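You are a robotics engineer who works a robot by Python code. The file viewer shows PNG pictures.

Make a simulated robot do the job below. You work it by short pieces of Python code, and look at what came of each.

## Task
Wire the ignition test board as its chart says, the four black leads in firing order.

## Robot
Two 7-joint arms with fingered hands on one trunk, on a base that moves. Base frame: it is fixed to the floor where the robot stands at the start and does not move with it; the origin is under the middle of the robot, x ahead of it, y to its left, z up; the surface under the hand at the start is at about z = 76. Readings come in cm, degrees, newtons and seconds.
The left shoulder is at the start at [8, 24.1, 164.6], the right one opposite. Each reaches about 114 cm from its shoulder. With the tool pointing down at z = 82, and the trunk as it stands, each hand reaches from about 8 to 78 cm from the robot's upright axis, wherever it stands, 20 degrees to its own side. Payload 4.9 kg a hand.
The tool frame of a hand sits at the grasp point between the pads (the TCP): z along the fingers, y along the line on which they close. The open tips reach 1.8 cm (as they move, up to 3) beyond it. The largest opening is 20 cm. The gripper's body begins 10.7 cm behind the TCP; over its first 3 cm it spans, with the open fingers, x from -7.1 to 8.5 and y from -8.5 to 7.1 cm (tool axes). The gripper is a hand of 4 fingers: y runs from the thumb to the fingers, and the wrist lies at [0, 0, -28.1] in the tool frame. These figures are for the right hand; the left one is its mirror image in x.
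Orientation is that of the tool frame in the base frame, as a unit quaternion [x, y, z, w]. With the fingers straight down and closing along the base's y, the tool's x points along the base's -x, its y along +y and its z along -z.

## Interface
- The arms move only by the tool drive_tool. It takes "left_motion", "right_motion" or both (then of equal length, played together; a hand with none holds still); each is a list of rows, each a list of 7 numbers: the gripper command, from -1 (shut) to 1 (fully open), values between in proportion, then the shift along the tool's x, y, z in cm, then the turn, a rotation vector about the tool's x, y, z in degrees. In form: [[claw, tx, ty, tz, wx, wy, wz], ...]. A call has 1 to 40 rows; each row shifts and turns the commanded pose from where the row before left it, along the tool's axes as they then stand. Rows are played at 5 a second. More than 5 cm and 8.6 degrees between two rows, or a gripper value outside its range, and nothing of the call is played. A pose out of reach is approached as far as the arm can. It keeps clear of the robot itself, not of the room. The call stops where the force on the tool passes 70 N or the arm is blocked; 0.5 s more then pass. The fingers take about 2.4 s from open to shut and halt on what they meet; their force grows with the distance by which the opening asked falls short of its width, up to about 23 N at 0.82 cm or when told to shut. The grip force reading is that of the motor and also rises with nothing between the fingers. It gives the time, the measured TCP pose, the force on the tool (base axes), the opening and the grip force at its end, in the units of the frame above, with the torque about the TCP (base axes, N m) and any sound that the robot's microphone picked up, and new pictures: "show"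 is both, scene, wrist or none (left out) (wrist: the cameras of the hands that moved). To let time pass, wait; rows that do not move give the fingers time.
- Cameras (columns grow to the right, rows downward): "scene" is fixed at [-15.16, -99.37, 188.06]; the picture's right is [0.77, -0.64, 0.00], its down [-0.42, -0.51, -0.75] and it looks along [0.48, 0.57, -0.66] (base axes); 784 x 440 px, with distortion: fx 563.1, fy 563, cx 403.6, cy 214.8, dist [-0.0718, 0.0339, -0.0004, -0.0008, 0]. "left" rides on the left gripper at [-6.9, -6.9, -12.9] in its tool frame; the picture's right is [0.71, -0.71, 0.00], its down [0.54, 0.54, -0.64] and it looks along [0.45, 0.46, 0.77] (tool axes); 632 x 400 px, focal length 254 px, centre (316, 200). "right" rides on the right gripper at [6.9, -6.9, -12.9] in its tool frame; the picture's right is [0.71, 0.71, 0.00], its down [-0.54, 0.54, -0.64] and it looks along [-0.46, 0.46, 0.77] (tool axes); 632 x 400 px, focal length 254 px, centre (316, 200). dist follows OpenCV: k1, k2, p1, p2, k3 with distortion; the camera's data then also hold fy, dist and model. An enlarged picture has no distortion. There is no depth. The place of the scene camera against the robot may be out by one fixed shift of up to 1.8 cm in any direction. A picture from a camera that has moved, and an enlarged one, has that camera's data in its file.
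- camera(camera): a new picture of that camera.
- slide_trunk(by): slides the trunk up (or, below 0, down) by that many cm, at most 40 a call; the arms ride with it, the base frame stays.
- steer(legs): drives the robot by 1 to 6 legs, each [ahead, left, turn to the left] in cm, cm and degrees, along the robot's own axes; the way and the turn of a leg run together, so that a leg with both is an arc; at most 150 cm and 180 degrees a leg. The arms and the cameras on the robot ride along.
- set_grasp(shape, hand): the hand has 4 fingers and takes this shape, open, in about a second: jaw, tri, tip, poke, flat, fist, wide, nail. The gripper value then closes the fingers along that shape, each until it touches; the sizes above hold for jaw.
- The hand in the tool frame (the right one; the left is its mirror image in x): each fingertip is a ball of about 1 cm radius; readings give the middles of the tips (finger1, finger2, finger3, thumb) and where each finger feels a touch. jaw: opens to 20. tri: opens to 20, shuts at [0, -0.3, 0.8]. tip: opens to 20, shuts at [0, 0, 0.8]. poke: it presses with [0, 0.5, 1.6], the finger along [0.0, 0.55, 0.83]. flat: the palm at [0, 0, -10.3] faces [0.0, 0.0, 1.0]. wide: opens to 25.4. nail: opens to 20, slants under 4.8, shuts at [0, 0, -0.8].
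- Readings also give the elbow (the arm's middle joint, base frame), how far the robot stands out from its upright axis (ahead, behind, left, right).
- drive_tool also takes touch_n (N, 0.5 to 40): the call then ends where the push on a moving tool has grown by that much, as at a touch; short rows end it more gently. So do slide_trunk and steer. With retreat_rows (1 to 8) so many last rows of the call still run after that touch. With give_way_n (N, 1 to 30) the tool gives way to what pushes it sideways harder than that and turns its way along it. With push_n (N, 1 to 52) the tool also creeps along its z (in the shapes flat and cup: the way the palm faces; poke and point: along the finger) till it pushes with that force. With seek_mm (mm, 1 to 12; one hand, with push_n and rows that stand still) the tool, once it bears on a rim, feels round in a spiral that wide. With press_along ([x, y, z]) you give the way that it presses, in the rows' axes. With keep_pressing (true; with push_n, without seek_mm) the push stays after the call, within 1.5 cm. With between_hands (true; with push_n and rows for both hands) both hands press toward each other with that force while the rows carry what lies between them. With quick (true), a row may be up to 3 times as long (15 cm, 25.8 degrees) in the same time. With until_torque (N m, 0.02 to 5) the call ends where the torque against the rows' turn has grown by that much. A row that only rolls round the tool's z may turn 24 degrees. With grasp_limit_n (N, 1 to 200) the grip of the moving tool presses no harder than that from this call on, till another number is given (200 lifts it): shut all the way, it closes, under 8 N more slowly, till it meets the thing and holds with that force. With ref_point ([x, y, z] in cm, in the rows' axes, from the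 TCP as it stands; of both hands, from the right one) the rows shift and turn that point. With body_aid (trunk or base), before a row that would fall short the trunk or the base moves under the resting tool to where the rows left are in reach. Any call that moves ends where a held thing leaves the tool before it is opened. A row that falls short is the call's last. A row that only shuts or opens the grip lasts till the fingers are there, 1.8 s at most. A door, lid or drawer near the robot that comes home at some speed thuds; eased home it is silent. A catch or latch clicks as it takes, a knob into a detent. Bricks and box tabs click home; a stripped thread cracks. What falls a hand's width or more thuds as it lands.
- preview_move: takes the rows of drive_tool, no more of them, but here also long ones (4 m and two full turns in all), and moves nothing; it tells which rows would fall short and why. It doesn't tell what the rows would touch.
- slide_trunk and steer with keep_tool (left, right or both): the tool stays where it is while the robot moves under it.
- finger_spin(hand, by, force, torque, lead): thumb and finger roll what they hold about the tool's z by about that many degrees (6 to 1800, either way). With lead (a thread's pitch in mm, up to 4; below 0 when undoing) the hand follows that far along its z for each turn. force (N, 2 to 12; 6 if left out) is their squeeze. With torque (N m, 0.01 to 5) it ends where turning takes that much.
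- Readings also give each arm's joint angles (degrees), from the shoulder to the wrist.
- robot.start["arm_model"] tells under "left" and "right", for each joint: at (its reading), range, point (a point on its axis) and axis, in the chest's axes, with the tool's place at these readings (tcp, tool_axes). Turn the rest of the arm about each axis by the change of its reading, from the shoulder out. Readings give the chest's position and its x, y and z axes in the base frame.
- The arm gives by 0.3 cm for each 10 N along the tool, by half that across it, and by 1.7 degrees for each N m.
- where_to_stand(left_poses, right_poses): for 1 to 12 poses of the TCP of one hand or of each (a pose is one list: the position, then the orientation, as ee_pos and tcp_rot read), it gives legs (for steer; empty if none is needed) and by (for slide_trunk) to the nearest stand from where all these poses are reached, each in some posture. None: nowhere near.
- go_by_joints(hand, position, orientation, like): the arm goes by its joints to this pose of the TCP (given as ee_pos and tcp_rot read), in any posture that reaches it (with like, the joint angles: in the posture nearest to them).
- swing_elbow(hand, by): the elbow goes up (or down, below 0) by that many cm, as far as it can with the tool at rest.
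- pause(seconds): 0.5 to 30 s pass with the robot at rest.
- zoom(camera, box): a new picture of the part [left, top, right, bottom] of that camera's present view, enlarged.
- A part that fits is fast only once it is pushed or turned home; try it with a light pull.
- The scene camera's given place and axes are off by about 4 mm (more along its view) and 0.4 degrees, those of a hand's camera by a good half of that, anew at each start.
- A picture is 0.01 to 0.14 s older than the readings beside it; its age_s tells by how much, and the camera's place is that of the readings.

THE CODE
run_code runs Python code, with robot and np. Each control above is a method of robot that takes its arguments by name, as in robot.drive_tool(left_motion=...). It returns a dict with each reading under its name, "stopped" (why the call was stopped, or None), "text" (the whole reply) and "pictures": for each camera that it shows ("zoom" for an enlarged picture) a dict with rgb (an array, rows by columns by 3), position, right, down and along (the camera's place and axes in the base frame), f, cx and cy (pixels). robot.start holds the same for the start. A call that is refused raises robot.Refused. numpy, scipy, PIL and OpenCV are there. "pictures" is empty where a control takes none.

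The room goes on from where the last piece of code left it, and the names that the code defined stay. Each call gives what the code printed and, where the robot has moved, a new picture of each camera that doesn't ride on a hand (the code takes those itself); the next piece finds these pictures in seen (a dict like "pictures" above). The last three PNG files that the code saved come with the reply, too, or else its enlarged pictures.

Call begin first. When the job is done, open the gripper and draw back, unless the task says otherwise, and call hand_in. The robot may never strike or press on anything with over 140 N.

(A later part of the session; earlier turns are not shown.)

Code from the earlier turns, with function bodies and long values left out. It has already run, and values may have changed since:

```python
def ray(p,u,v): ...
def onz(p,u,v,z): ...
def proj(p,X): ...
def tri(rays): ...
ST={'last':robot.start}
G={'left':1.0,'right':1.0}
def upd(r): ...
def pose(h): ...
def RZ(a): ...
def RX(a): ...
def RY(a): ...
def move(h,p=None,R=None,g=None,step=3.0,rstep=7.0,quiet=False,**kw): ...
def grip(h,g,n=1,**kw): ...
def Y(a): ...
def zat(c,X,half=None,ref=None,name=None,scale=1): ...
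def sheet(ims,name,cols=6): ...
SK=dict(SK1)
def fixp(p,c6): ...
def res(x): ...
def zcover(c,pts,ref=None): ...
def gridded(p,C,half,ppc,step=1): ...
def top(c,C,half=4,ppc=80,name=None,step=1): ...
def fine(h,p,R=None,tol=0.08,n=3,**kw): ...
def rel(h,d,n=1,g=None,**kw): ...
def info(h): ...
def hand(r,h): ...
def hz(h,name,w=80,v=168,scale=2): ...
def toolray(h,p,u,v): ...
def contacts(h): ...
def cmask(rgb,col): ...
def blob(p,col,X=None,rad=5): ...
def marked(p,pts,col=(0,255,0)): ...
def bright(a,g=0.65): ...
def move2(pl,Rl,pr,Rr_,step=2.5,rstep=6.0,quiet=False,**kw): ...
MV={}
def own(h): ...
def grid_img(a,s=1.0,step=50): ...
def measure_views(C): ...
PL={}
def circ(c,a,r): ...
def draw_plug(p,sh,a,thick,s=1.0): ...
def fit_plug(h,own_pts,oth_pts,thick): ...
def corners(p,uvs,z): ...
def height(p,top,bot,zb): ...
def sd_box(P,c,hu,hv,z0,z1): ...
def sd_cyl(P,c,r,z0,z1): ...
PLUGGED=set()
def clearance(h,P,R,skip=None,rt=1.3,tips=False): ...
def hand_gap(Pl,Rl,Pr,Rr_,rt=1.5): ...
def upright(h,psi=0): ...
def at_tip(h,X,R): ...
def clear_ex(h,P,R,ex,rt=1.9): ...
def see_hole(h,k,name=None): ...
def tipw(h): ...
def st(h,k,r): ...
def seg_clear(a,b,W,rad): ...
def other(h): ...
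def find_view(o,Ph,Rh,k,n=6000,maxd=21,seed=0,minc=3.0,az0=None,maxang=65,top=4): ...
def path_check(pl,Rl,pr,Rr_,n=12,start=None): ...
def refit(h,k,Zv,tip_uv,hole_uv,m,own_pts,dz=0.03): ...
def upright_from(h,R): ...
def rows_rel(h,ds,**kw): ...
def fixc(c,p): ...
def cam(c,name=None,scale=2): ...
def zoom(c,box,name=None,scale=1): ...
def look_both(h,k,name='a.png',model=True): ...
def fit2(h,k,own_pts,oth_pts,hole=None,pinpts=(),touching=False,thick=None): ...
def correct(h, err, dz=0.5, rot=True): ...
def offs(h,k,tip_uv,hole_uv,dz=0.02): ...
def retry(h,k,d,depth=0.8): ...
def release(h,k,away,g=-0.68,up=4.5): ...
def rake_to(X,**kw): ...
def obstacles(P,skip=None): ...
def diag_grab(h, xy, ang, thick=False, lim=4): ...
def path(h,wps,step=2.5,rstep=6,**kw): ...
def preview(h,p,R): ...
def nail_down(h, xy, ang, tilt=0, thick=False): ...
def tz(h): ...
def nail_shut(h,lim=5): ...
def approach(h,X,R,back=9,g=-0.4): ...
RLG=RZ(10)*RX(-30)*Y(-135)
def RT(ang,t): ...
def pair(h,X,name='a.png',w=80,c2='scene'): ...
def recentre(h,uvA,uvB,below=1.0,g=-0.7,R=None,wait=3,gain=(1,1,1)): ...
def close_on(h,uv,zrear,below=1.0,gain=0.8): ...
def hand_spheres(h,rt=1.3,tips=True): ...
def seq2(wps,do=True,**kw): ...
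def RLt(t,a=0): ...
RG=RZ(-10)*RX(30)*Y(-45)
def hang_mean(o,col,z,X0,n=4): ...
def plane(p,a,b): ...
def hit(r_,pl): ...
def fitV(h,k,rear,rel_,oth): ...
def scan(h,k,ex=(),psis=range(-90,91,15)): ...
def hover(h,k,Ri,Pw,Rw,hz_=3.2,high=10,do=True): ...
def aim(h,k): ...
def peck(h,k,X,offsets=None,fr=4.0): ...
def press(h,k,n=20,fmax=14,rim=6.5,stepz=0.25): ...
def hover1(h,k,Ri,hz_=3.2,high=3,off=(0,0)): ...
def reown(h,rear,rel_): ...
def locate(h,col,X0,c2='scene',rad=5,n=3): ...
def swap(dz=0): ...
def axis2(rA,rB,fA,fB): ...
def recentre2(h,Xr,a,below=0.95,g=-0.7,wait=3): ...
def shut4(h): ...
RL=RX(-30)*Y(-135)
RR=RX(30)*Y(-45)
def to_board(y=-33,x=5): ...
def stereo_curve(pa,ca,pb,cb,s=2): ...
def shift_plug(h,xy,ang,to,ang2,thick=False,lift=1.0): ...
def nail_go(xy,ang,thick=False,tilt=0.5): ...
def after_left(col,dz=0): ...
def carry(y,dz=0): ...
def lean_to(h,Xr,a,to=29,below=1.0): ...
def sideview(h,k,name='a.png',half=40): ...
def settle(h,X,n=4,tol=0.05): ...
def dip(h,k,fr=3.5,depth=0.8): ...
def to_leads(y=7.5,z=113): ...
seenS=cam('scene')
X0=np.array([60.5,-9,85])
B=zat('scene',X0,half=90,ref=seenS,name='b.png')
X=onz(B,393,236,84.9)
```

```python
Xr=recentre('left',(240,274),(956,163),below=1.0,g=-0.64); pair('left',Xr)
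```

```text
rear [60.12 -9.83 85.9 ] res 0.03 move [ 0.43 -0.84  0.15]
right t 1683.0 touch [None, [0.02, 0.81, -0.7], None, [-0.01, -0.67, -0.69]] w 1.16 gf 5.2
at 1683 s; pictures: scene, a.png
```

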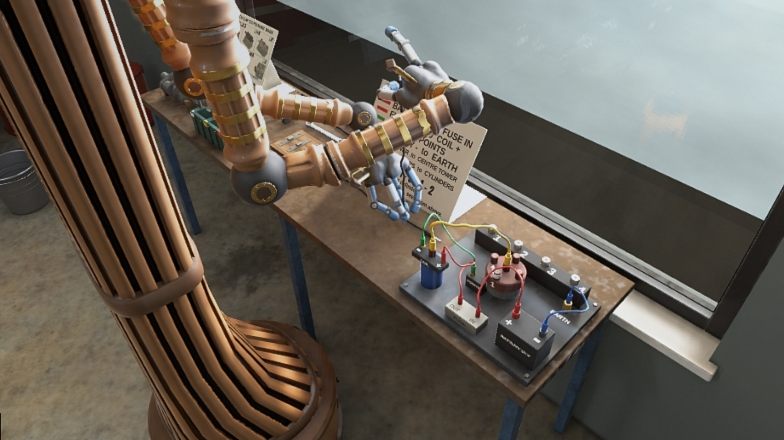

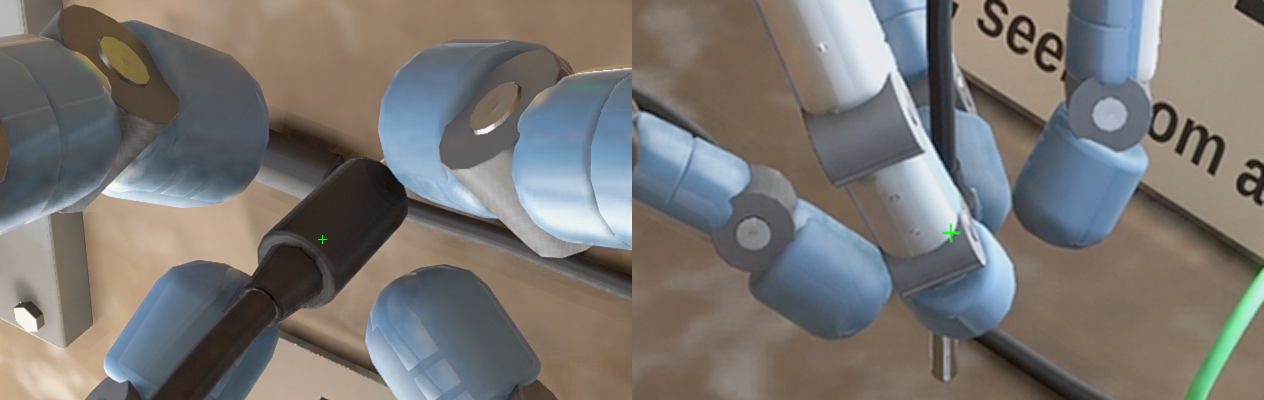

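```python
def after_left2():
    r=grip('left',-1,4,grasp_limit_n=20); hand(r,'left'); hz('left','b.png',scale=1)
    swap(6)
    G['right']=-0.4; grip('right',-0.4,3,grasp_limit_n=200)
    move('right',[52,-24,110],RT(-12,30),quiet=True)
    move('left',[60,3,127],RLt(50),step=1,quiet=True)
    upd(robot.set_grasp(shape='jaw',hand='right')); G['right']=-0.3
    move('right',[53,-20,108],RG,quiet=True)
    upd(robot.pause(seconds=25)); tz('left')
    MV['pl']=cam('left','c.png',1.5); MV['pr']=cam('right','a.png',1.5)
ok=close_on('left',(296,269),Xr[2],below=1.0); print(ok)
if ok: after_left2()
```

```text
move [-0.08  0.07  0.03]
left t 1686.3 pos [60.03, -9.41, 85.63] F [0.1, -0.8, -0.1] w 1.1 gf 11.2 
   tips [[-1.56, 0.02, 0.71], [-0.01, 1.35, 0.77], [1.5, 0.04, 0.82], [-0.04, -1.61, 0.77]] 
   touch [[-0.76, -0.04, 0.6], [0.04, 0.76, 0.73], [0.8, -0.01, 0.99], [0.03, -0.95, 1.04]]  
True
left t 1687.3 pos [60.03, -9.41, 85.63] F [-0.7, 0.2, -0.7] w 1.1 gf 20.3 
   tips [[-1.37, 0.01, 0.81], [-0.01, 1.35, 0.77], [1.5, 0.04, 0.82], [-0.03, -1.57, 0.76]] 
   touch [[-0.82, -0.03, 0.5], [0.03, 0.69, 0.63], [0.79, 0.0, 0.89], [0.05, -0.83, 0.84]]  
left t 1689.8 touch [[-0.75, -0.01, 0.61], [-0.05, 0.64, 0.72], [0.81, -0.05, 0.92], [0.01, -0.84, 0.91]] w 1.11 gf 20.0
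right t 1689.8 touch [None, [0.1, 0.83, -0.69], None, [0.06, -0.71, -0.72]] w 1.18 gf 4.3
left t 1691.9 touch [[-0.84, -0.07, 0.63], [-0.09, 0.69, 0.69], [0.86, 0.08, 0.91], [0.06, -0.75, 0.91]] w 1.15 gf 20.5
right t 1691.9 touch [None, [0.39, 0.65, -0.92], None, [0.47, -0.65, -0.42]] w 1.15 gf 2.9
t 1692.8 L [58.11, 4.63, 117.48] R [58.02, -14.27, 111.06] err 11.69 9.68 cm 4.4 13.3 deg stopped in row 2 (right hand): the held thing left the tool; the commanded pose is now the measured one
left t 1692.8 touch [[-0.75, -0.01, 0.62], [-0.08, 0.75, 0.62], [0.86, -0.05, 0.94], [-0.01, -0.82, 0.92]] w 1.15 gf 20.3
right t 1692.8 touch None w 0.0 gf 0.1
stopped in row 2 (right hand): the held thing left the tool; the commanded pose is now the measured one
left t 1727.2 touch [[-0.78, -0.01, 0.6], [0.03, 0.63, 0.69], [0.76, 0.08, 0.86], [0.06, -0.78, 0.95]] w 1.13 gf 20.1
at 1727 s; pictures: scene, b.png, c.png, a.png
```

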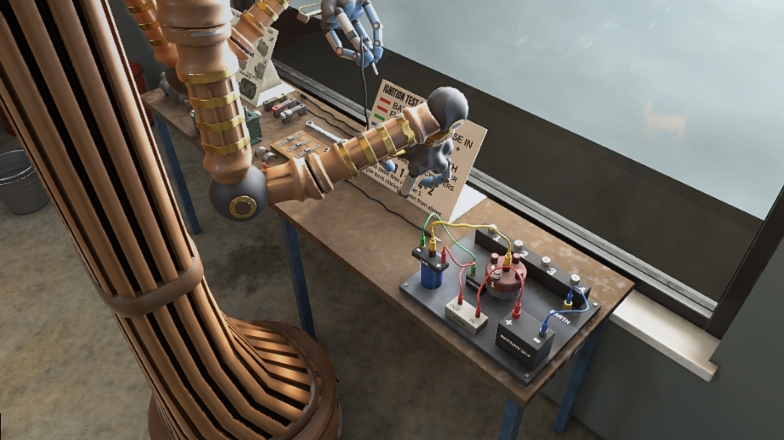

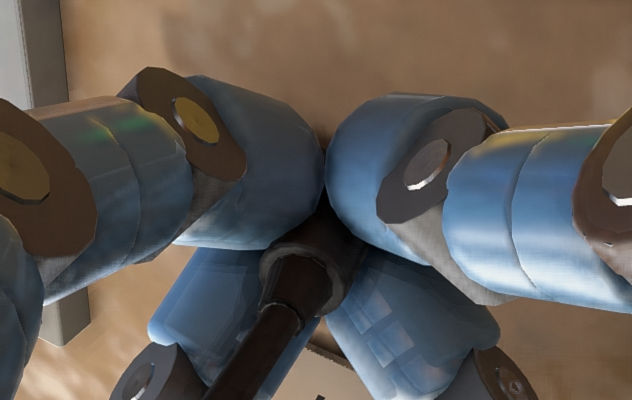

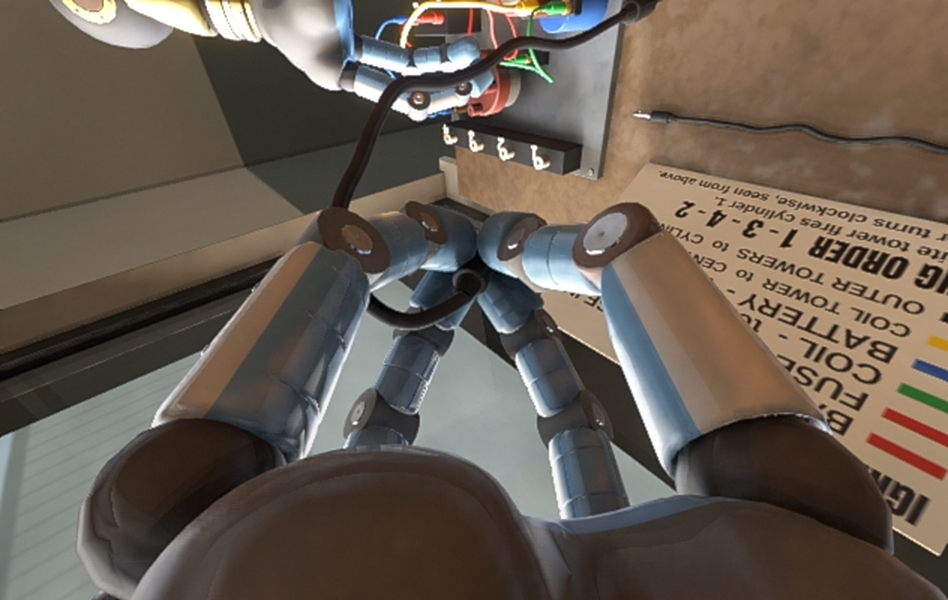

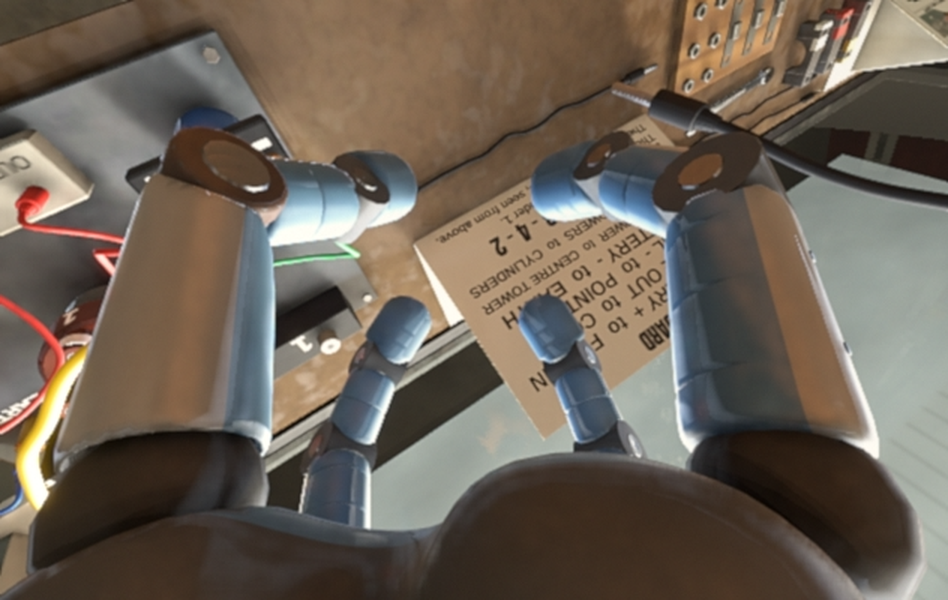

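```python
X,e=tri([ray(MV['pl'],640/1.5,9/1.5),ray(MV['pr'],677/1.5,108/1.5)]); print(X,e)
move('left',[61,3,127],RY(10)*RLt(50),step=0.5,rstep=1,quiet=True); upd(robot.pause(seconds=6))
MV['pl']=cam('left'); MV['pr']=cam('right')
sheet([grid_img(MV['pl']['rgb']),grid_img(MV['pr']['rgb'])],'a.png',2)
```

```text
[ 51.99  -5.08 104.85] [0.09394280052300277, 0.09394280052303221]
at 1736 s; pictures: scene, a.png
```

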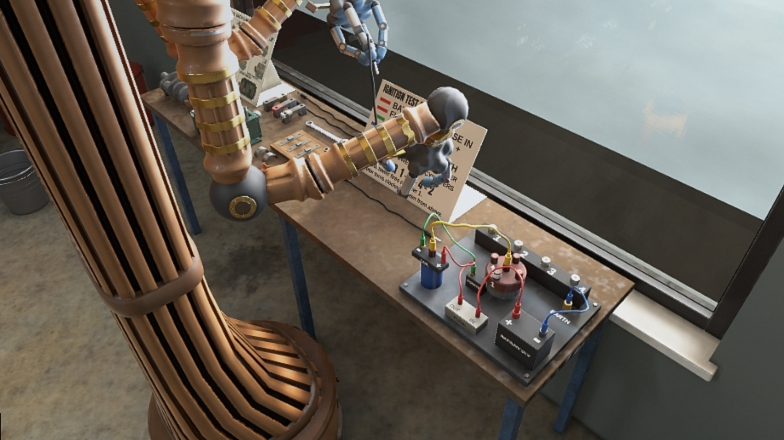

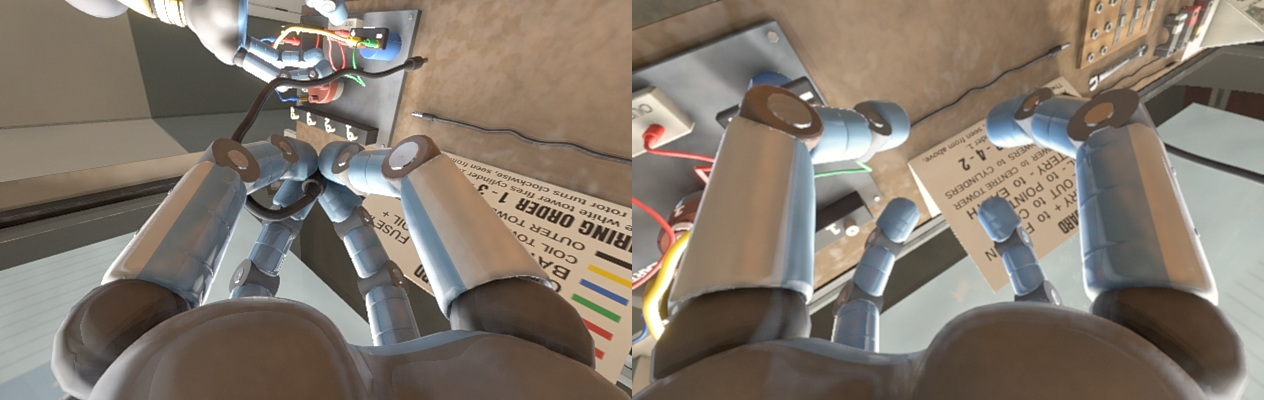

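```python
X=onz(MV['pl'],414,63,105.0); print(X)
RG3=RZ(-5)*RX(24)*Y(-45)
approach('right',X,RG3,g=-0.3); upd(robot.pause(seconds=1.5)); pair('right',X,c2='left')
```

```text
[ 54.46  -5.74 105.  ]
left t 1740.4 touch [[-0.86, 0.03, 0.6], [0.09, 0.69, 0.7], [0.87, -0.06, 0.9], [0.02, -0.83, 0.94]] w 1.13 gf 19.3
at 1740 s; pictures: scene, a.png
```

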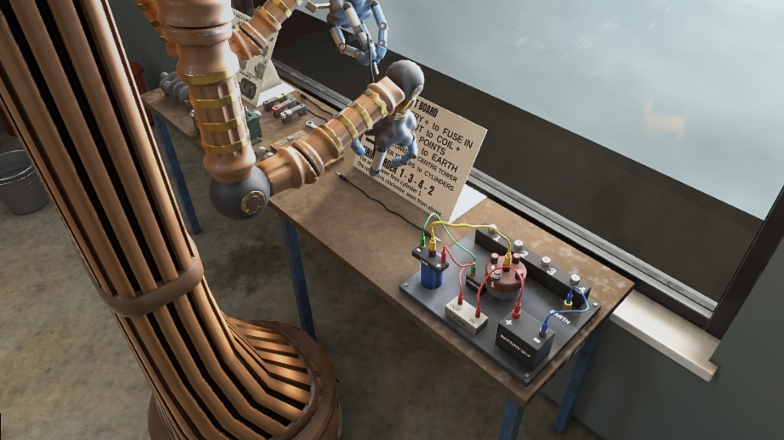

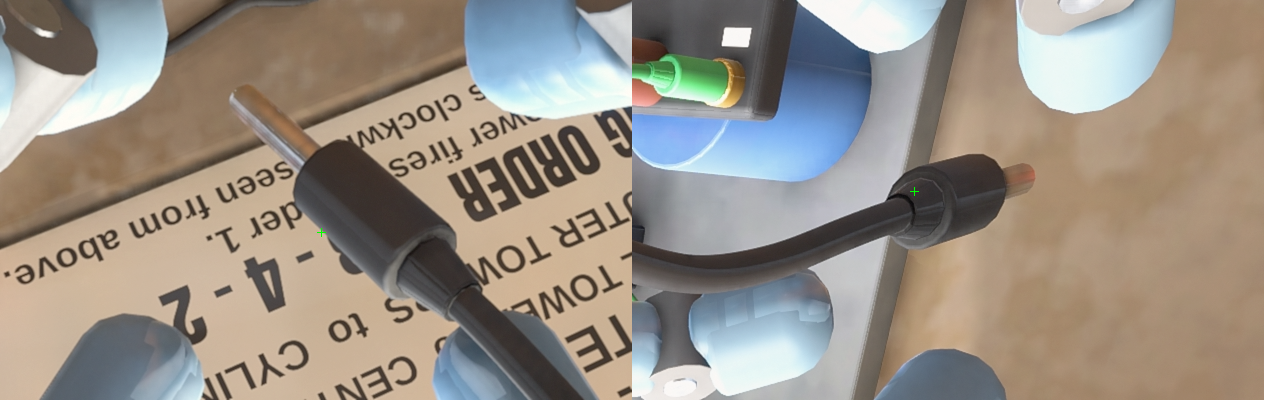

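```python
Xr,a=axis2((420,263),(921,209),(239,95),(1028,176))
print(np.degrees(np.arccos(pose('right')[1].inv().apply(a)[2])))
lean_to('right',Xr,a,to=30); grip('right',-0.64,4); pair('right',X,c2='left'); print(hand_gap(*pose('left'),*pose('right')))
```

```text
rear [ 54.6   -5.53 106.24] front [ 53.88  -6.44 100.84] len 5.52 axis [-0.13 -0.16 -0.98] res [0.02 0.02] [0. 0.]
34.82320023571529
left t 1742.9 touch [[-0.72, -0.01, 0.59], [0.02, 0.74, 0.7], [0.77, 0.0, 0.84], [-0.06, -0.75, 0.87]] w 1.13 gf 19.9
8.753050484788556
at 1743 s; pictures: scene, a.png
```

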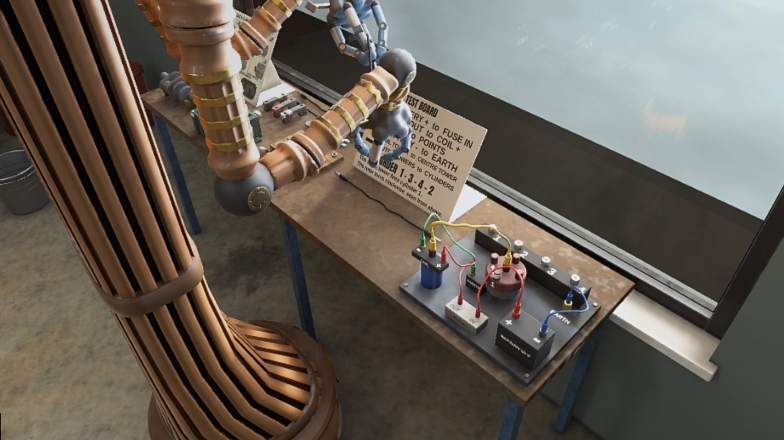

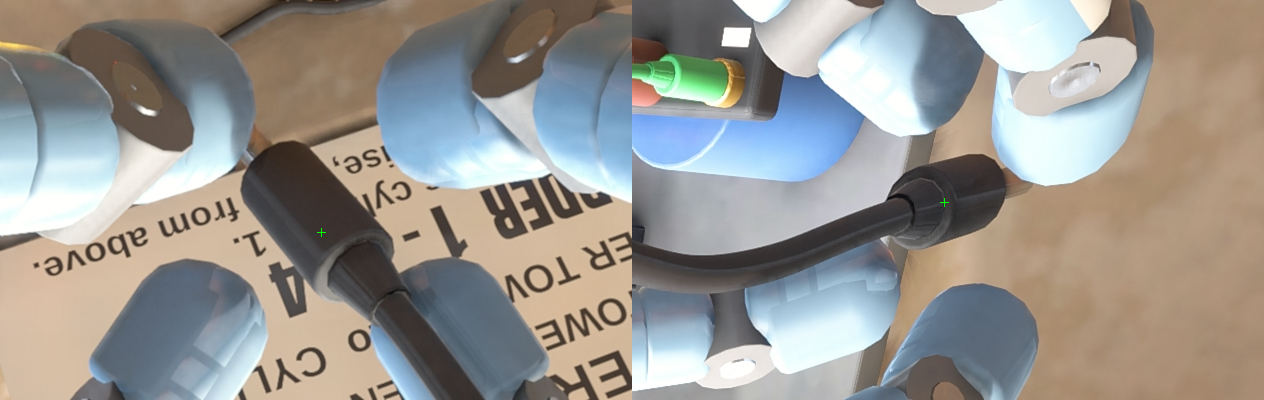

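```python
ok=shut4('right'); print(ok)
def carry2(y):
    seq2([([56,9,122],RLt(45),[52,-6,111],RR),([48,16,116],RL,[48,-2,116],RR)])
    r=to_board(y,x=6); by=r['robot x, y, heading'][1]
    measure_views([45,by,116])
if ok: carry2(-38)
```

```text
right t 1744.7 pos [54.46, -5.91, 105.88] F [-0.5, 0.5, -0.4] w 0.85 gf 8.4 
   tips [[1.48, 0.07, 0.82], [0.03, 1.66, 0.81], [-1.49, 0.07, 0.89], [0.0, -1.28, 0.79]] 
   touch [[0.8, 0.11, 0.7], [0.02, 0.96, 0.68], [-0.65, 0.09, 0.84], [-0.16, -0.61, 1.08]]  
right t 1745.6 pos [54.47, -5.91, 105.88] F [0.5, -0.4, 0.3] w 0.82 gf 13.9 
   tips [[1.41, -0.02, 0.77], [-0.05, 1.56, 0.79], [-1.37, -0.04, 0.86], [0.0, -1.28, 0.79]] 
   touch [[0.82, 0.1, 0.67], [-0.05, 1.01, 0.72], [-0.75, 0.12, 0.92], [-0.08, -0.61, 1.01]]  
True
{'gap': 8.8, 'left': (29.9, 'chart'), 'right': (20.0, 'plug_coil-'), 'maxd': np.float64(23.1)}
{'gap': 10.8, 'left': (30.8, 'chart'), 'right': (23.1, 'plug_coil-'), 'maxd': np.float64(18.5)}
[5.82, -38.5, -0.0] None [6.39, -38.58, 168.33]
left t 1752.9 touch [[-0.79, -0.03, 0.59], [-0.03, 0.72, 0.72], [0.77, -0.02, 0.75], [-0.02, -0.79, 0.94]] w 1.13 gf 19.9
right t 1752.9 touch [[0.79, 0.11, 0.71], [0.0, 0.93, 0.75], [-0.76, 0.16, 0.95], [-0.1, -0.66, 0.92]] w 0.8 gf 20.6
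at 1758 s; pictures: scene, a.png
```

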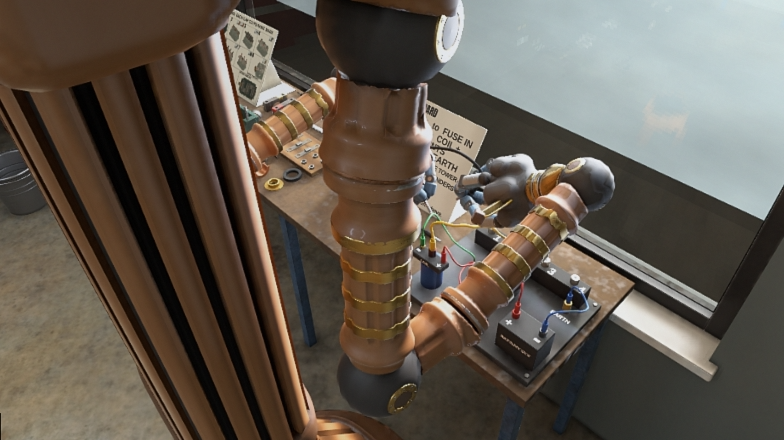

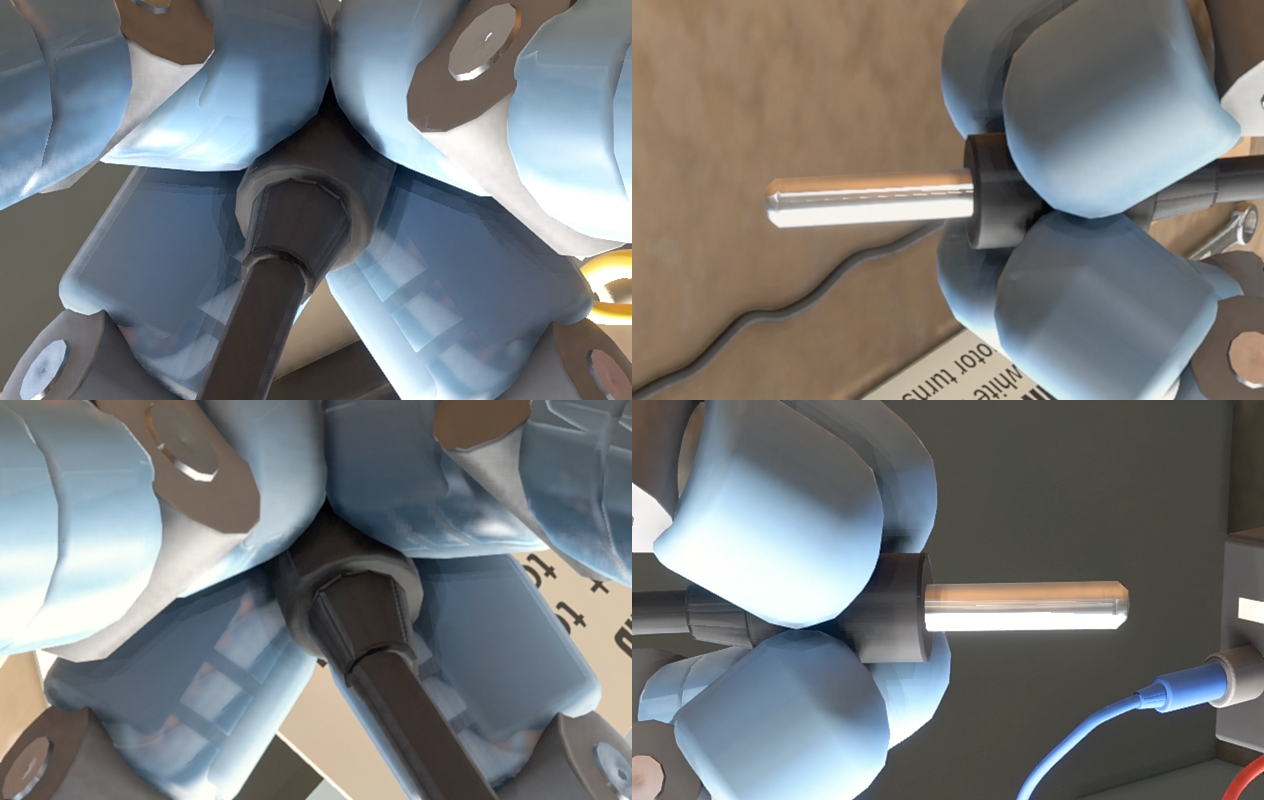

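```python
fitV('left','c1',(303,215),(277,277),dict(tip=(766,204),sh=(970,193),rel=(1218,184)))
fitV('right','d1',(358,607),(383,672),dict(tip=(1130,604),sh=(925,607),rel=(688,614)))
print(PL, PLUGGED)
scan('left','c1'); scan('right','d1')
```

```text
left sh [ 0.17 -0.23  2.26] tilt in hand 11.5 world axis [0.   0.69 0.72] tip-hole [-29.63  -6.96  26.2 ] dq [0.06 0.04 0.01] dh [0.03 0.02 0.01] maxres 2.1 finger clr [0.65 0.5  0.23 0.16]
right sh [-0.08 -0.12  2.5 ] tilt in hand 11.1 world axis [ 0.06 -0.7   0.71] tip-hole [-15.65   4.14  22.47] dq [ 0.11 -0.02  0.15] dh [ 0.05 -0.01  0.06] maxres 3.4 finger clr [0.69 0.79 0.36 0.3 ]
{'left': {'sh': array([ 0.17, -0.23,  2.26]), 'a': array([-0.14,  0.14, -0.98]), 'tip': array([ 0.58, -0.64,  5.05]), 'thick': True}, 'right': {'sh': array([-0.08, -0.12,  2.5 ]), 'a': array([ 0.08,  0.17, -0.98]), 'tip': array([-0.32, -0.61,  5.3 ]), 'thick': True}} {'points', 'bat-', 'coilT', 'earth', 'fout', 'coil+', 'fin', 'bat+', 'dC', 'coil-'}
-90 bar 2.7 c2 5.1 | -75 bar 2.7 c2 5.2 | -60 bar 2.7 c2 4.9 | -45 bar 2.7 c2 4.8 | -30 bar 2.7 c2 4.9 | -15 bar 2.7 c2 5.2 | 0 bar 2.7 c2 5.6 | 15 bar 2.7 c2 5.4 | 30 bar 2.7 c2 5.1 | 45 bar 2.7 c2 4.9 | 60 bar 2.7 c2 4.9 | 75 bar 2.7 c2 5.1 | 90 bar 2.7 c2 5.4 | 
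-90 plug_dC 0.9 dC 2.2 | -75 plug_dC 0.6 dC 2.2 | -60 plug_dC 0.0 dC 2.0 | -45 plug_dC -0.7 dC 1.9 | -30 plug_dC -0.9 dC 1.9 | -15 plug_dC -0.3 dC 2.0 | 0 plug_dC 0.5 d2 1.8 | 15 plug_dC 0.6 dC 1.7 | 30 plug_dC -0.2 dC 1.4 | 45 plug_dC -0.8 dC 1.2 | 60 plug_dC -1.3 dC 1.2 | 75 plug_dC -0.6 dC 1.3 | 90 plug_dC 0.2 d2 1.5 |
at 1758 s; pictures: none, as the robot has not moved
```

```python
Ri=upright('right',8); Rw=RX(-38)*Y(-135)
hover('right','d1',Ri,[60.5,-25.5,104],Rw,high=11,hz_=2.5)
X,s=aim('right','d1'); tz('left'); tz('right'); print(ST['last']['right_wrist_force'])
zat('left',SK['d1']+[0,0,2],half=70,name='b.png')
```

```text
{'gap': 7.7, 'left': (14.4, 'plug_coilT'), 'right': (11.9, 'plug_dC'), 'maxd': np.float64(19.1)}
{'gap': 11.5, 'left': (9.4, 'plug_coilT'), 'right': (2.1, 'plug_dC'), 'maxd': np.float64(20.3)}
hole d1 [ 60.47 -43.98  88.68] off [-0.01  0.04  0.  ] score 60 tip [ 60.65 -43.77  91.24]
left t 1763.6 touch [[-0.75, 0.08, 0.61], [0.02, 0.64, 0.65], [0.8, -0.02, 0.82], [0.0, -0.73, 0.89]] w 1.13 gf 20.1
right t 1763.6 touch [[0.82, 0.11, 0.67], [0.07, 0.93, 0.68], [-0.64, 0.13, 0.9], [-0.04, -0.52, 0.92]] w 0.83 gf 14.3
[-1.6, 0.8, 0.8]
at 1764 s; pictures: scene, a.png, b.png
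```

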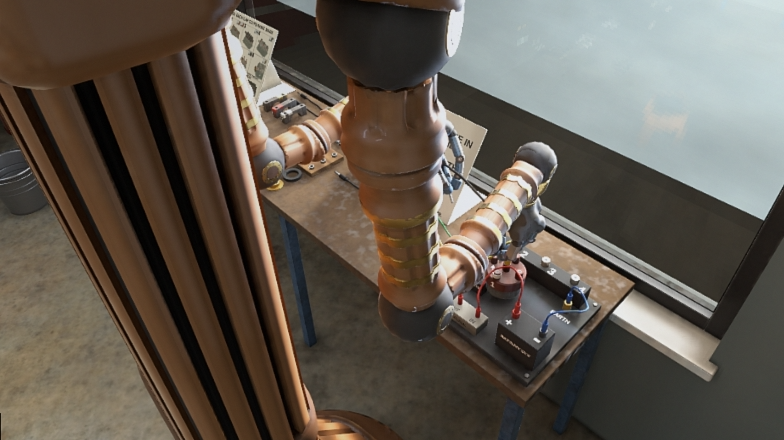

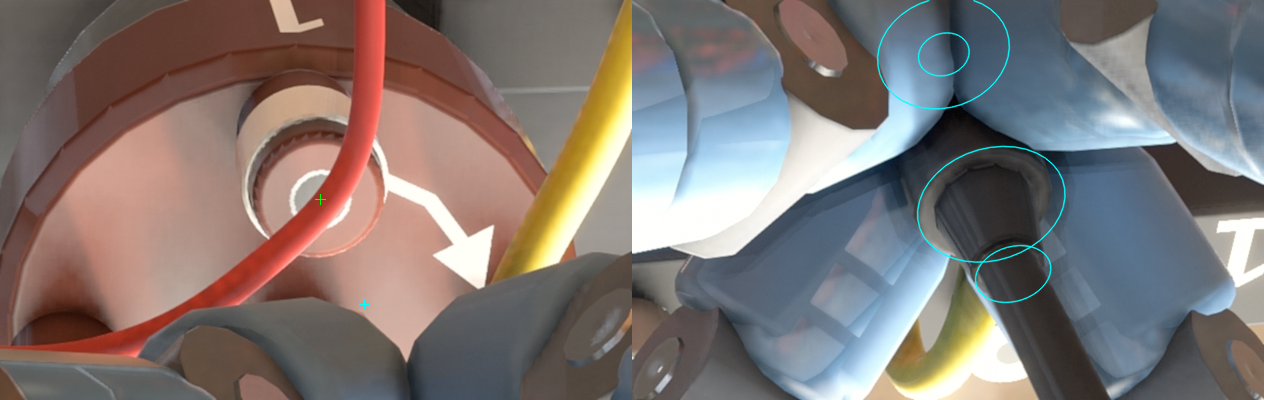

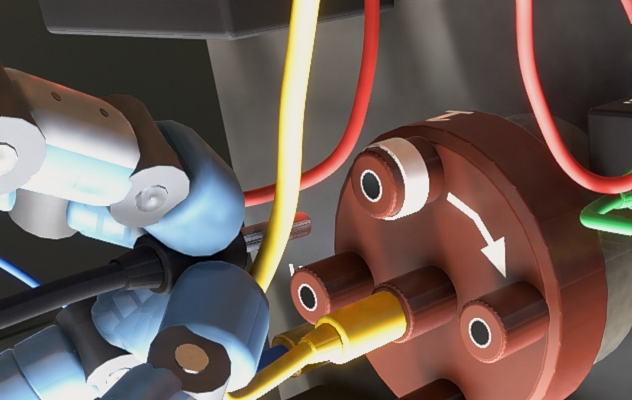

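```python
d=X+[-0.05,0,0.6]-tipw('right'); rel('right',d,5,touch_n=6); grip('right',-1,3)
m=look_both('right','d1'); print(tipw('right')-X, ST['last']['right_wrist_force']); tz('right')
```

```text
[-0.08 -0.08  0.63] [-1.9, 0.2, 1.5]
right t 1765.9 touch [[0.78, -0.04, 0.68], [-0.04, 0.83, 0.67], [-0.63, 0.09, 0.82], [0.04, -0.57, 0.87]] w 0.8 gf 20.0
at 1766 s; pictures: scene, a.png
```

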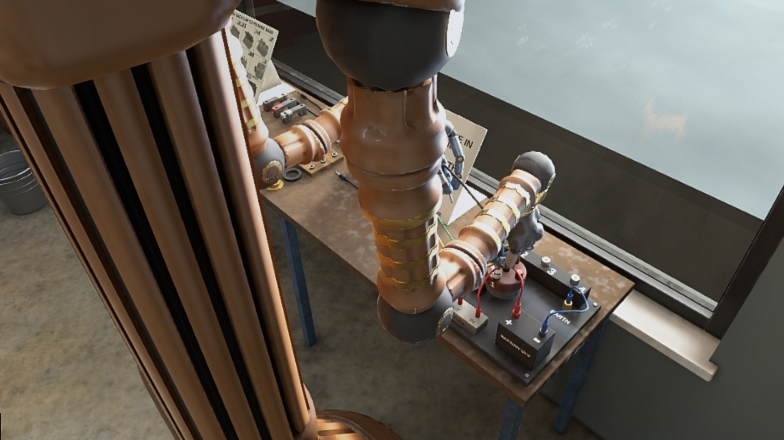

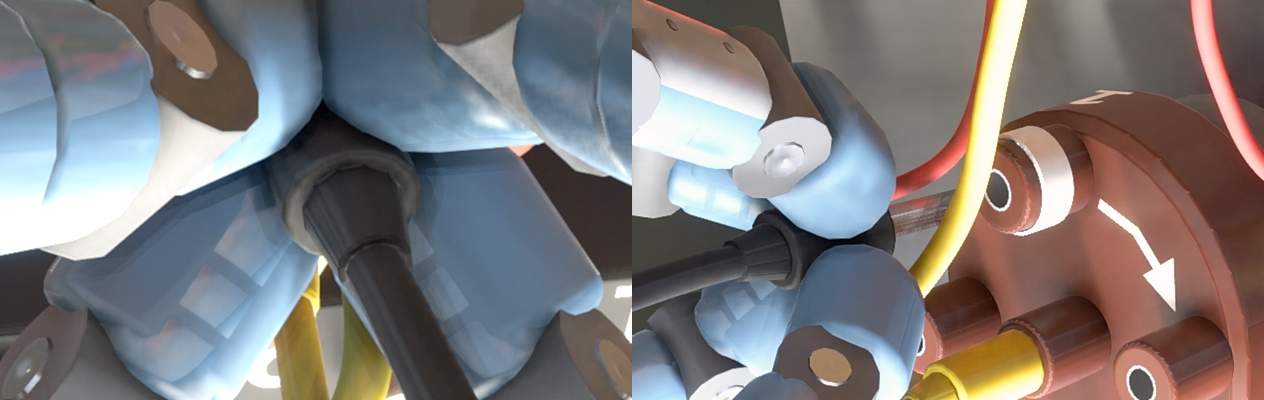

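```python
move('left',[60.5,-22.5,101.5],RX(-42)*Y(-135),step=1,quiet=True); grip('right',-1,2)
m=look_both('right','d1'); print(tipw('right')-X)
```

```text
[-0.08 -0.07  0.62]
at 1768 s; pictures: scene, a.png
```

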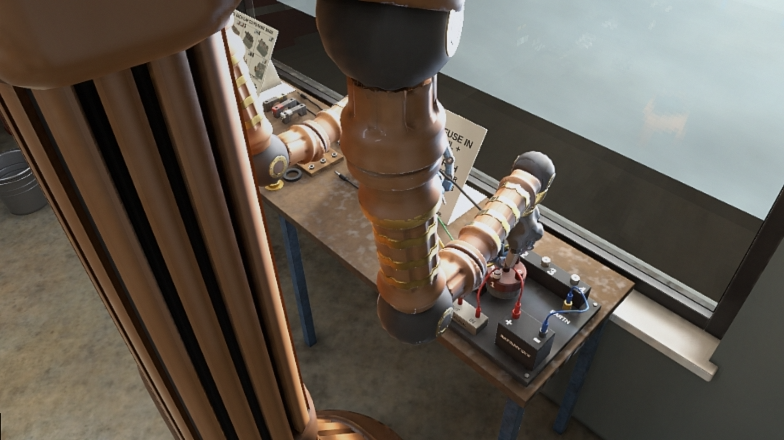

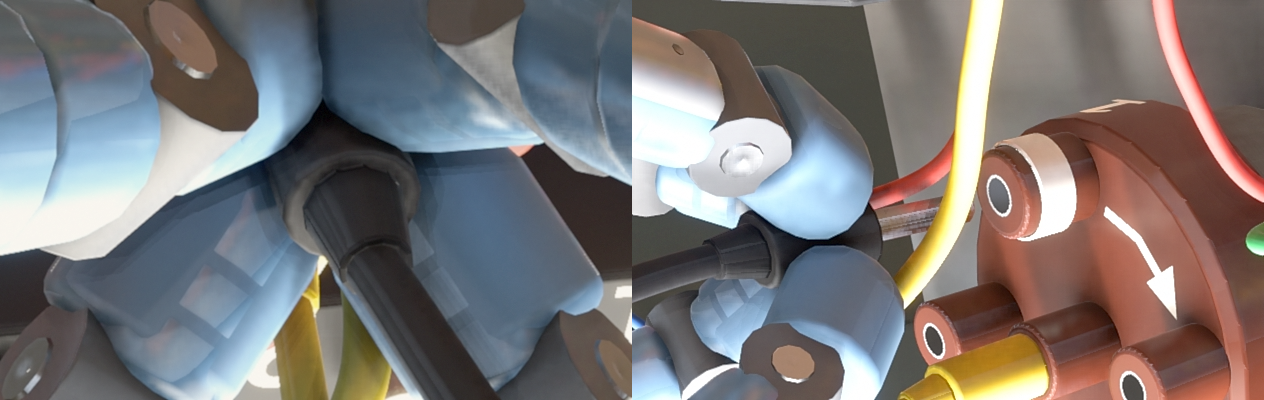

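```python
err=fit2('right','d1',dict(rear=(351,203),rel=(376,269)),dict(tip=(340,209),rear=(125,250),rel=(86,259)),hole=(367,194),pinpts=[(255,225),(305,216)])
correct('right',err,dz=0.25); grip('right',-1,4)
m=look_both('right','d1'); print(tipw('right')-SK['d1'], tipw('right')-X)
```

```text
right sh [-0.33 -0.19  2.46] tilt in hand 13.3 world axis [-0.06  0.04  1.  ] tip-hole [ 0.26 -0.33  0.57] dq [ 0.15  0.05 -0.11] dh [ 0.01  0.03 -0.07] maxres 1.6 finger clr [0.71 0.76 0.41 0.33]
[-0.02 -0.    0.27] [-0.01 -0.04  0.27]
at 1769 s; pictures: scene, a.png
```

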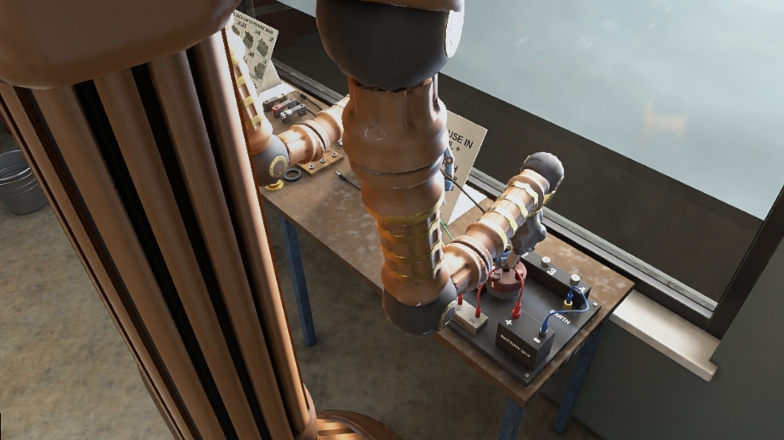

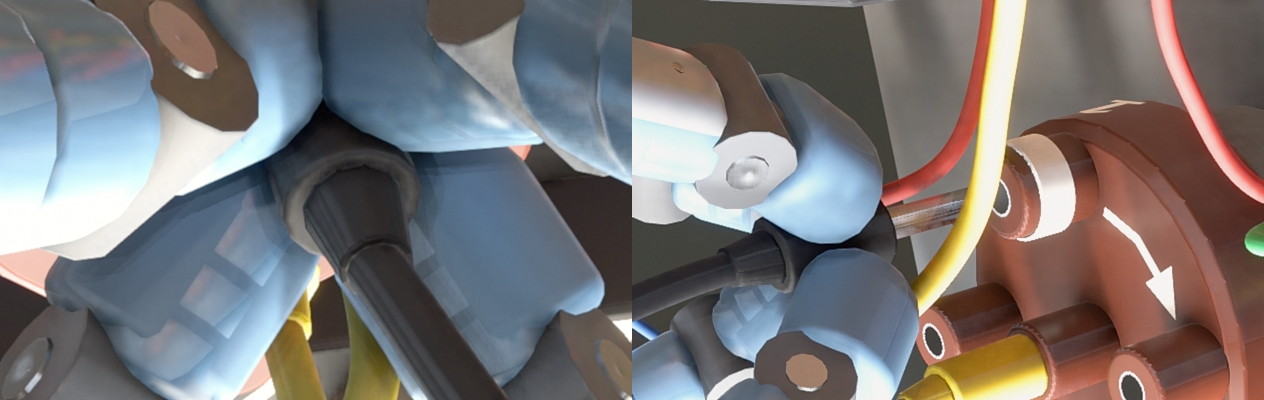

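```python
ok=dip('right','d1')
if ok: ok=press('right','d1',n=24,stepz=0.3)
print(ok); m=look_both('right','d1')
```

```text
dip [ 0.12 -0.13 -0.71] F [-0.3, 0.3, 2.5]
-1.19:2 | -1.35:4 | -1.62:6 | -1.77:6 | -2.04:10 | -2.12:12 | -2.42:13 | -2.75:16 | -3.08:18 | -3.13:20 heard: snap F [-3.7, -0.6, 19.5] 
True
at 1784 s; pictures: scene, a.png
```

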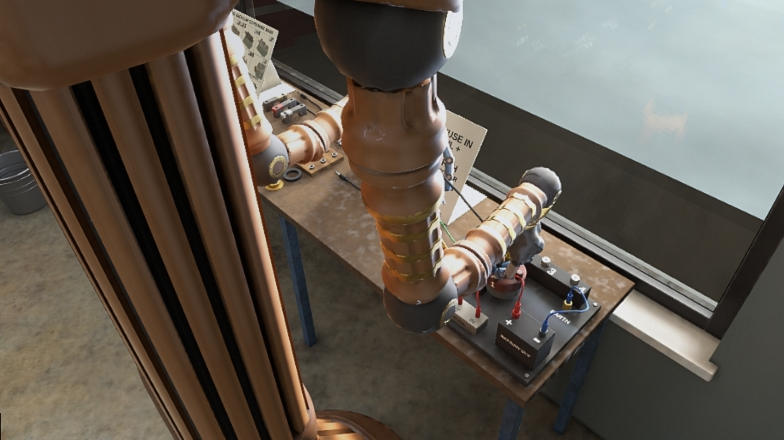

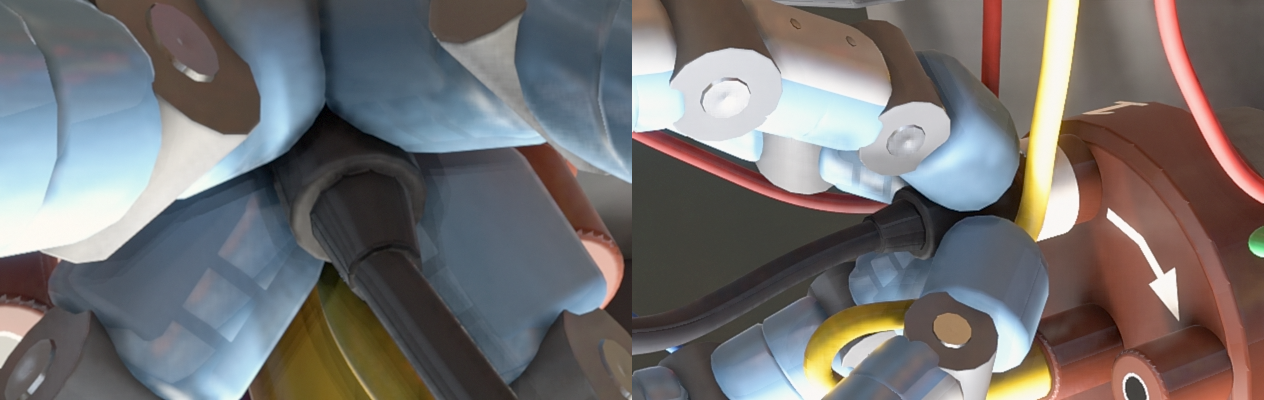

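```python
r=release('right','d1',[-1,-4,16],g=-0.68,up=6)
zat('left',SK['dC']+[0,0,3],half=80,name='a.png',scale=1.5)
```

```text
right t 1787.5 pos [60.37, -44.26, 90.84] F [-0.5, 0.5, 1.9] w 3.19 gf 0.2 
   tips [[2.55, 0.07, 0.77], [0.04, 2.56, 0.83], [-2.62, -0.03, 0.85], [0.01, -2.6, 0.83]] 
   touch None  
right t=1795.1 pos [59.28, -48.21, 106.77] F [0.6, 0.4, 0.2] w 3.19 gf 0.0 stop: None
   err [-0.09  0.05 -0.07] 0.1 deg
at 1795 s; pictures: scene, a.png
```

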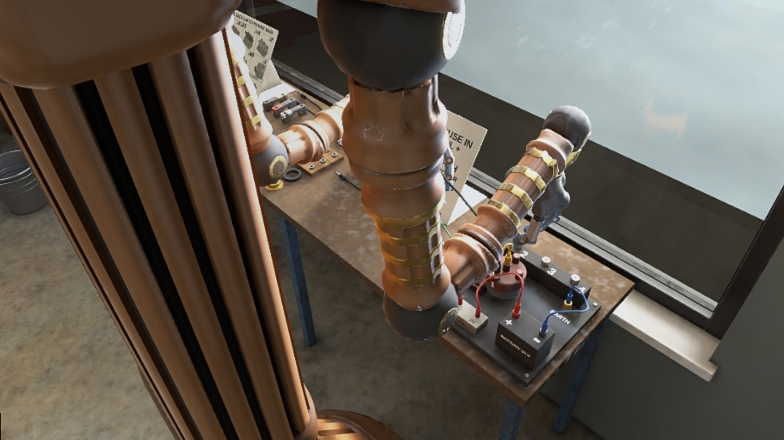

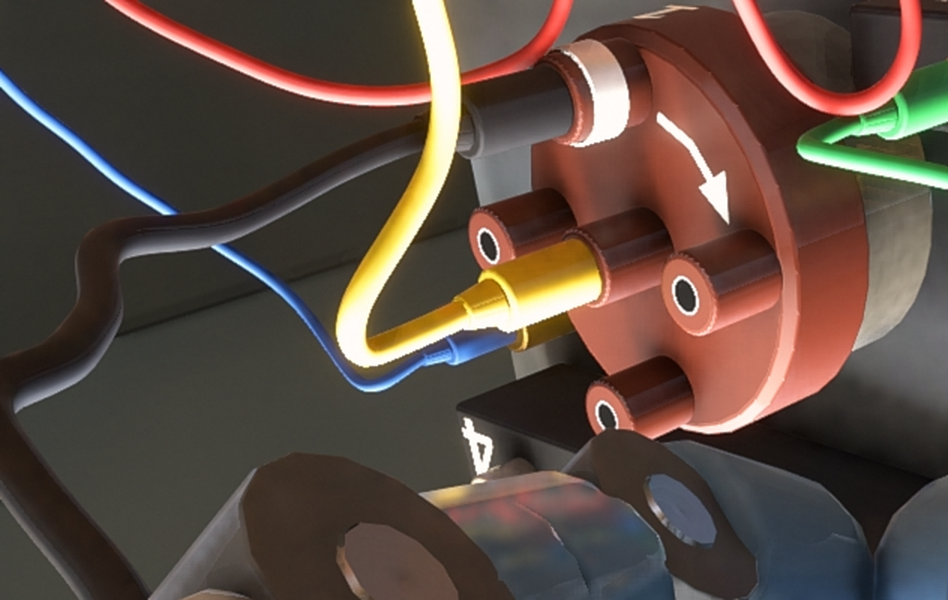

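```python
G['right']=-0.6
path('right',[([66,-52,107],RX(30)*Y(-45)),([74,-50,100],RX(38)*Y(-45))],step=2)
Ri=upright('left',-10)
w1=at_tip('left',[68,-27,99],Ri)
print(path_check(w1,Ri,None,None)); path('left',[(w1,Ri)],step=1.5)
hover1('left','c1',Ri,hz_=2.5,high=4)
X,s=aim('left','c1'); tz('left'); info('left'); info('right')
d=X+[-0.05,0,0.6]-tipw('left')
if np.linalg.norm(X-SK['c1'])<0.4:
    rel('left',d,5,touch_n=6); grip('left',-1,4)
    m=look_both('left','c1','b.png'); print(tipw('left')-X, ST['last']['left_wrist_force'])
```

```text
{'gap': 16.7, 'left': (9.2, 'plug_coil-'), 'right': (10.6, 'plug_dC'), 'maxd': np.float64(30.3)}
{'gap': 13.3, 'left': (9.6, 'c1'), 'right': (10.6, 'plug_dC'), 'maxd': np.float64(24.0)}
hole c1 [ 74.56 -29.76  84.89] off [0.1 0.1 0. ] score 83 tip [ 74.51 -29.73  87.44]
left t 1802.8 touch [[-0.65, 0.07, 0.58], [0.04, 0.67, 0.68], [0.89, -0.02, 0.89], [0.08, -0.79, 0.9]] w 1.11 gf 19.7
left [74.61, -29.57, 92.56] [-14.2, 23.3, 8.3, 60.7, 8.3, -84.7, -49.4] elbow [34.99, -19.1, 128.79]
right [74.07, -50.26, 99.97] [-12.0, 20.4, 24.8, 69.6, 28.8, -95.4, -55.0] elbow [32.81, -60.37, 127.78]
[-0.05  0.04  0.46] [0.5, -0.1, 0.3]
at 1806 s; pictures: scene, a.png, b.png
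```

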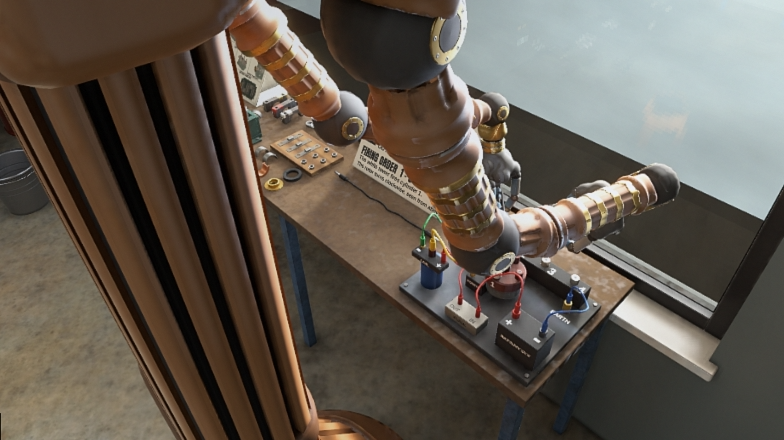

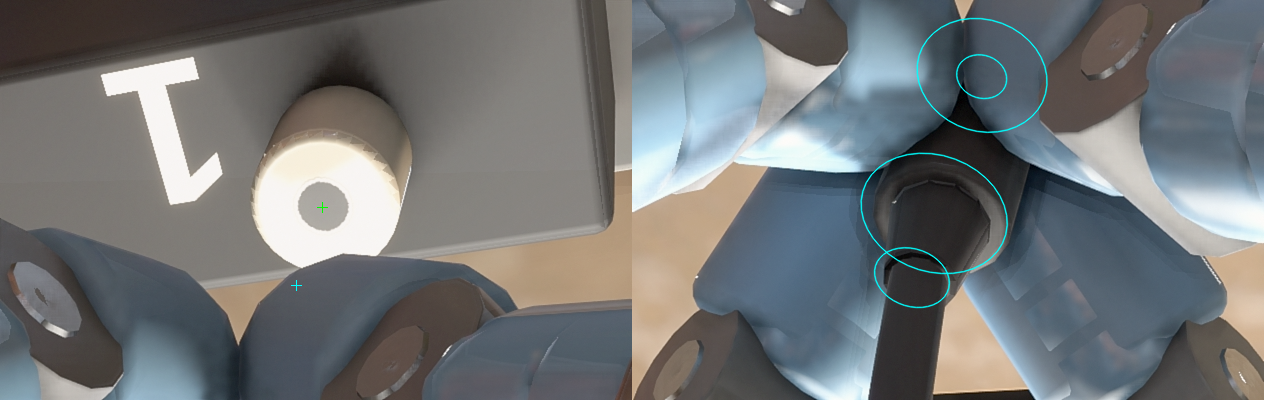

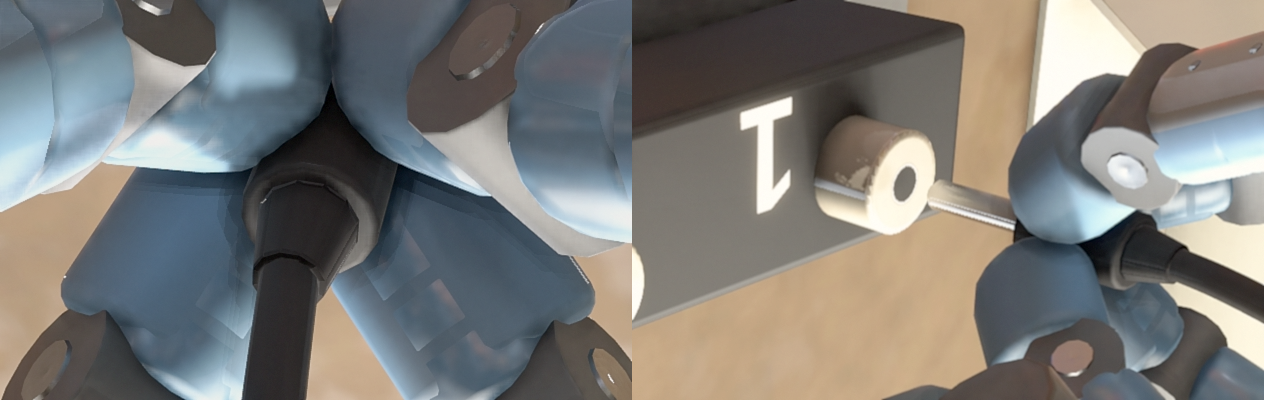

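```python
err=fit2('left','c1',dict(rear=(311,217),rel=(286,276)),dict(tip=(297,194),rear=(506,252),rel=(545,264)),hole=(272,184),pinpts=[(378,217)])
correct('left',err,dz=0.25); grip('left',-1,4)
m=look_both('left','c1'); print(tipw('left')-SK['c1'], tipw('left')-X)
```

```text
left sh [ 0.26 -0.28  2.21] tilt in hand 11.7 world axis [-0.01  0.    1.  ] tip-hole [0.15 0.27 0.56] dq [-0.05 -0.01  0.02] dh [-0.01  0.03  0.06] maxres 1.4 finger clr [0.64 0.44 0.2  0.14]
[0.12 0.04 0.15] [ 0.02 -0.06  0.15]
at 1807 s; pictures: scene, a.png
```

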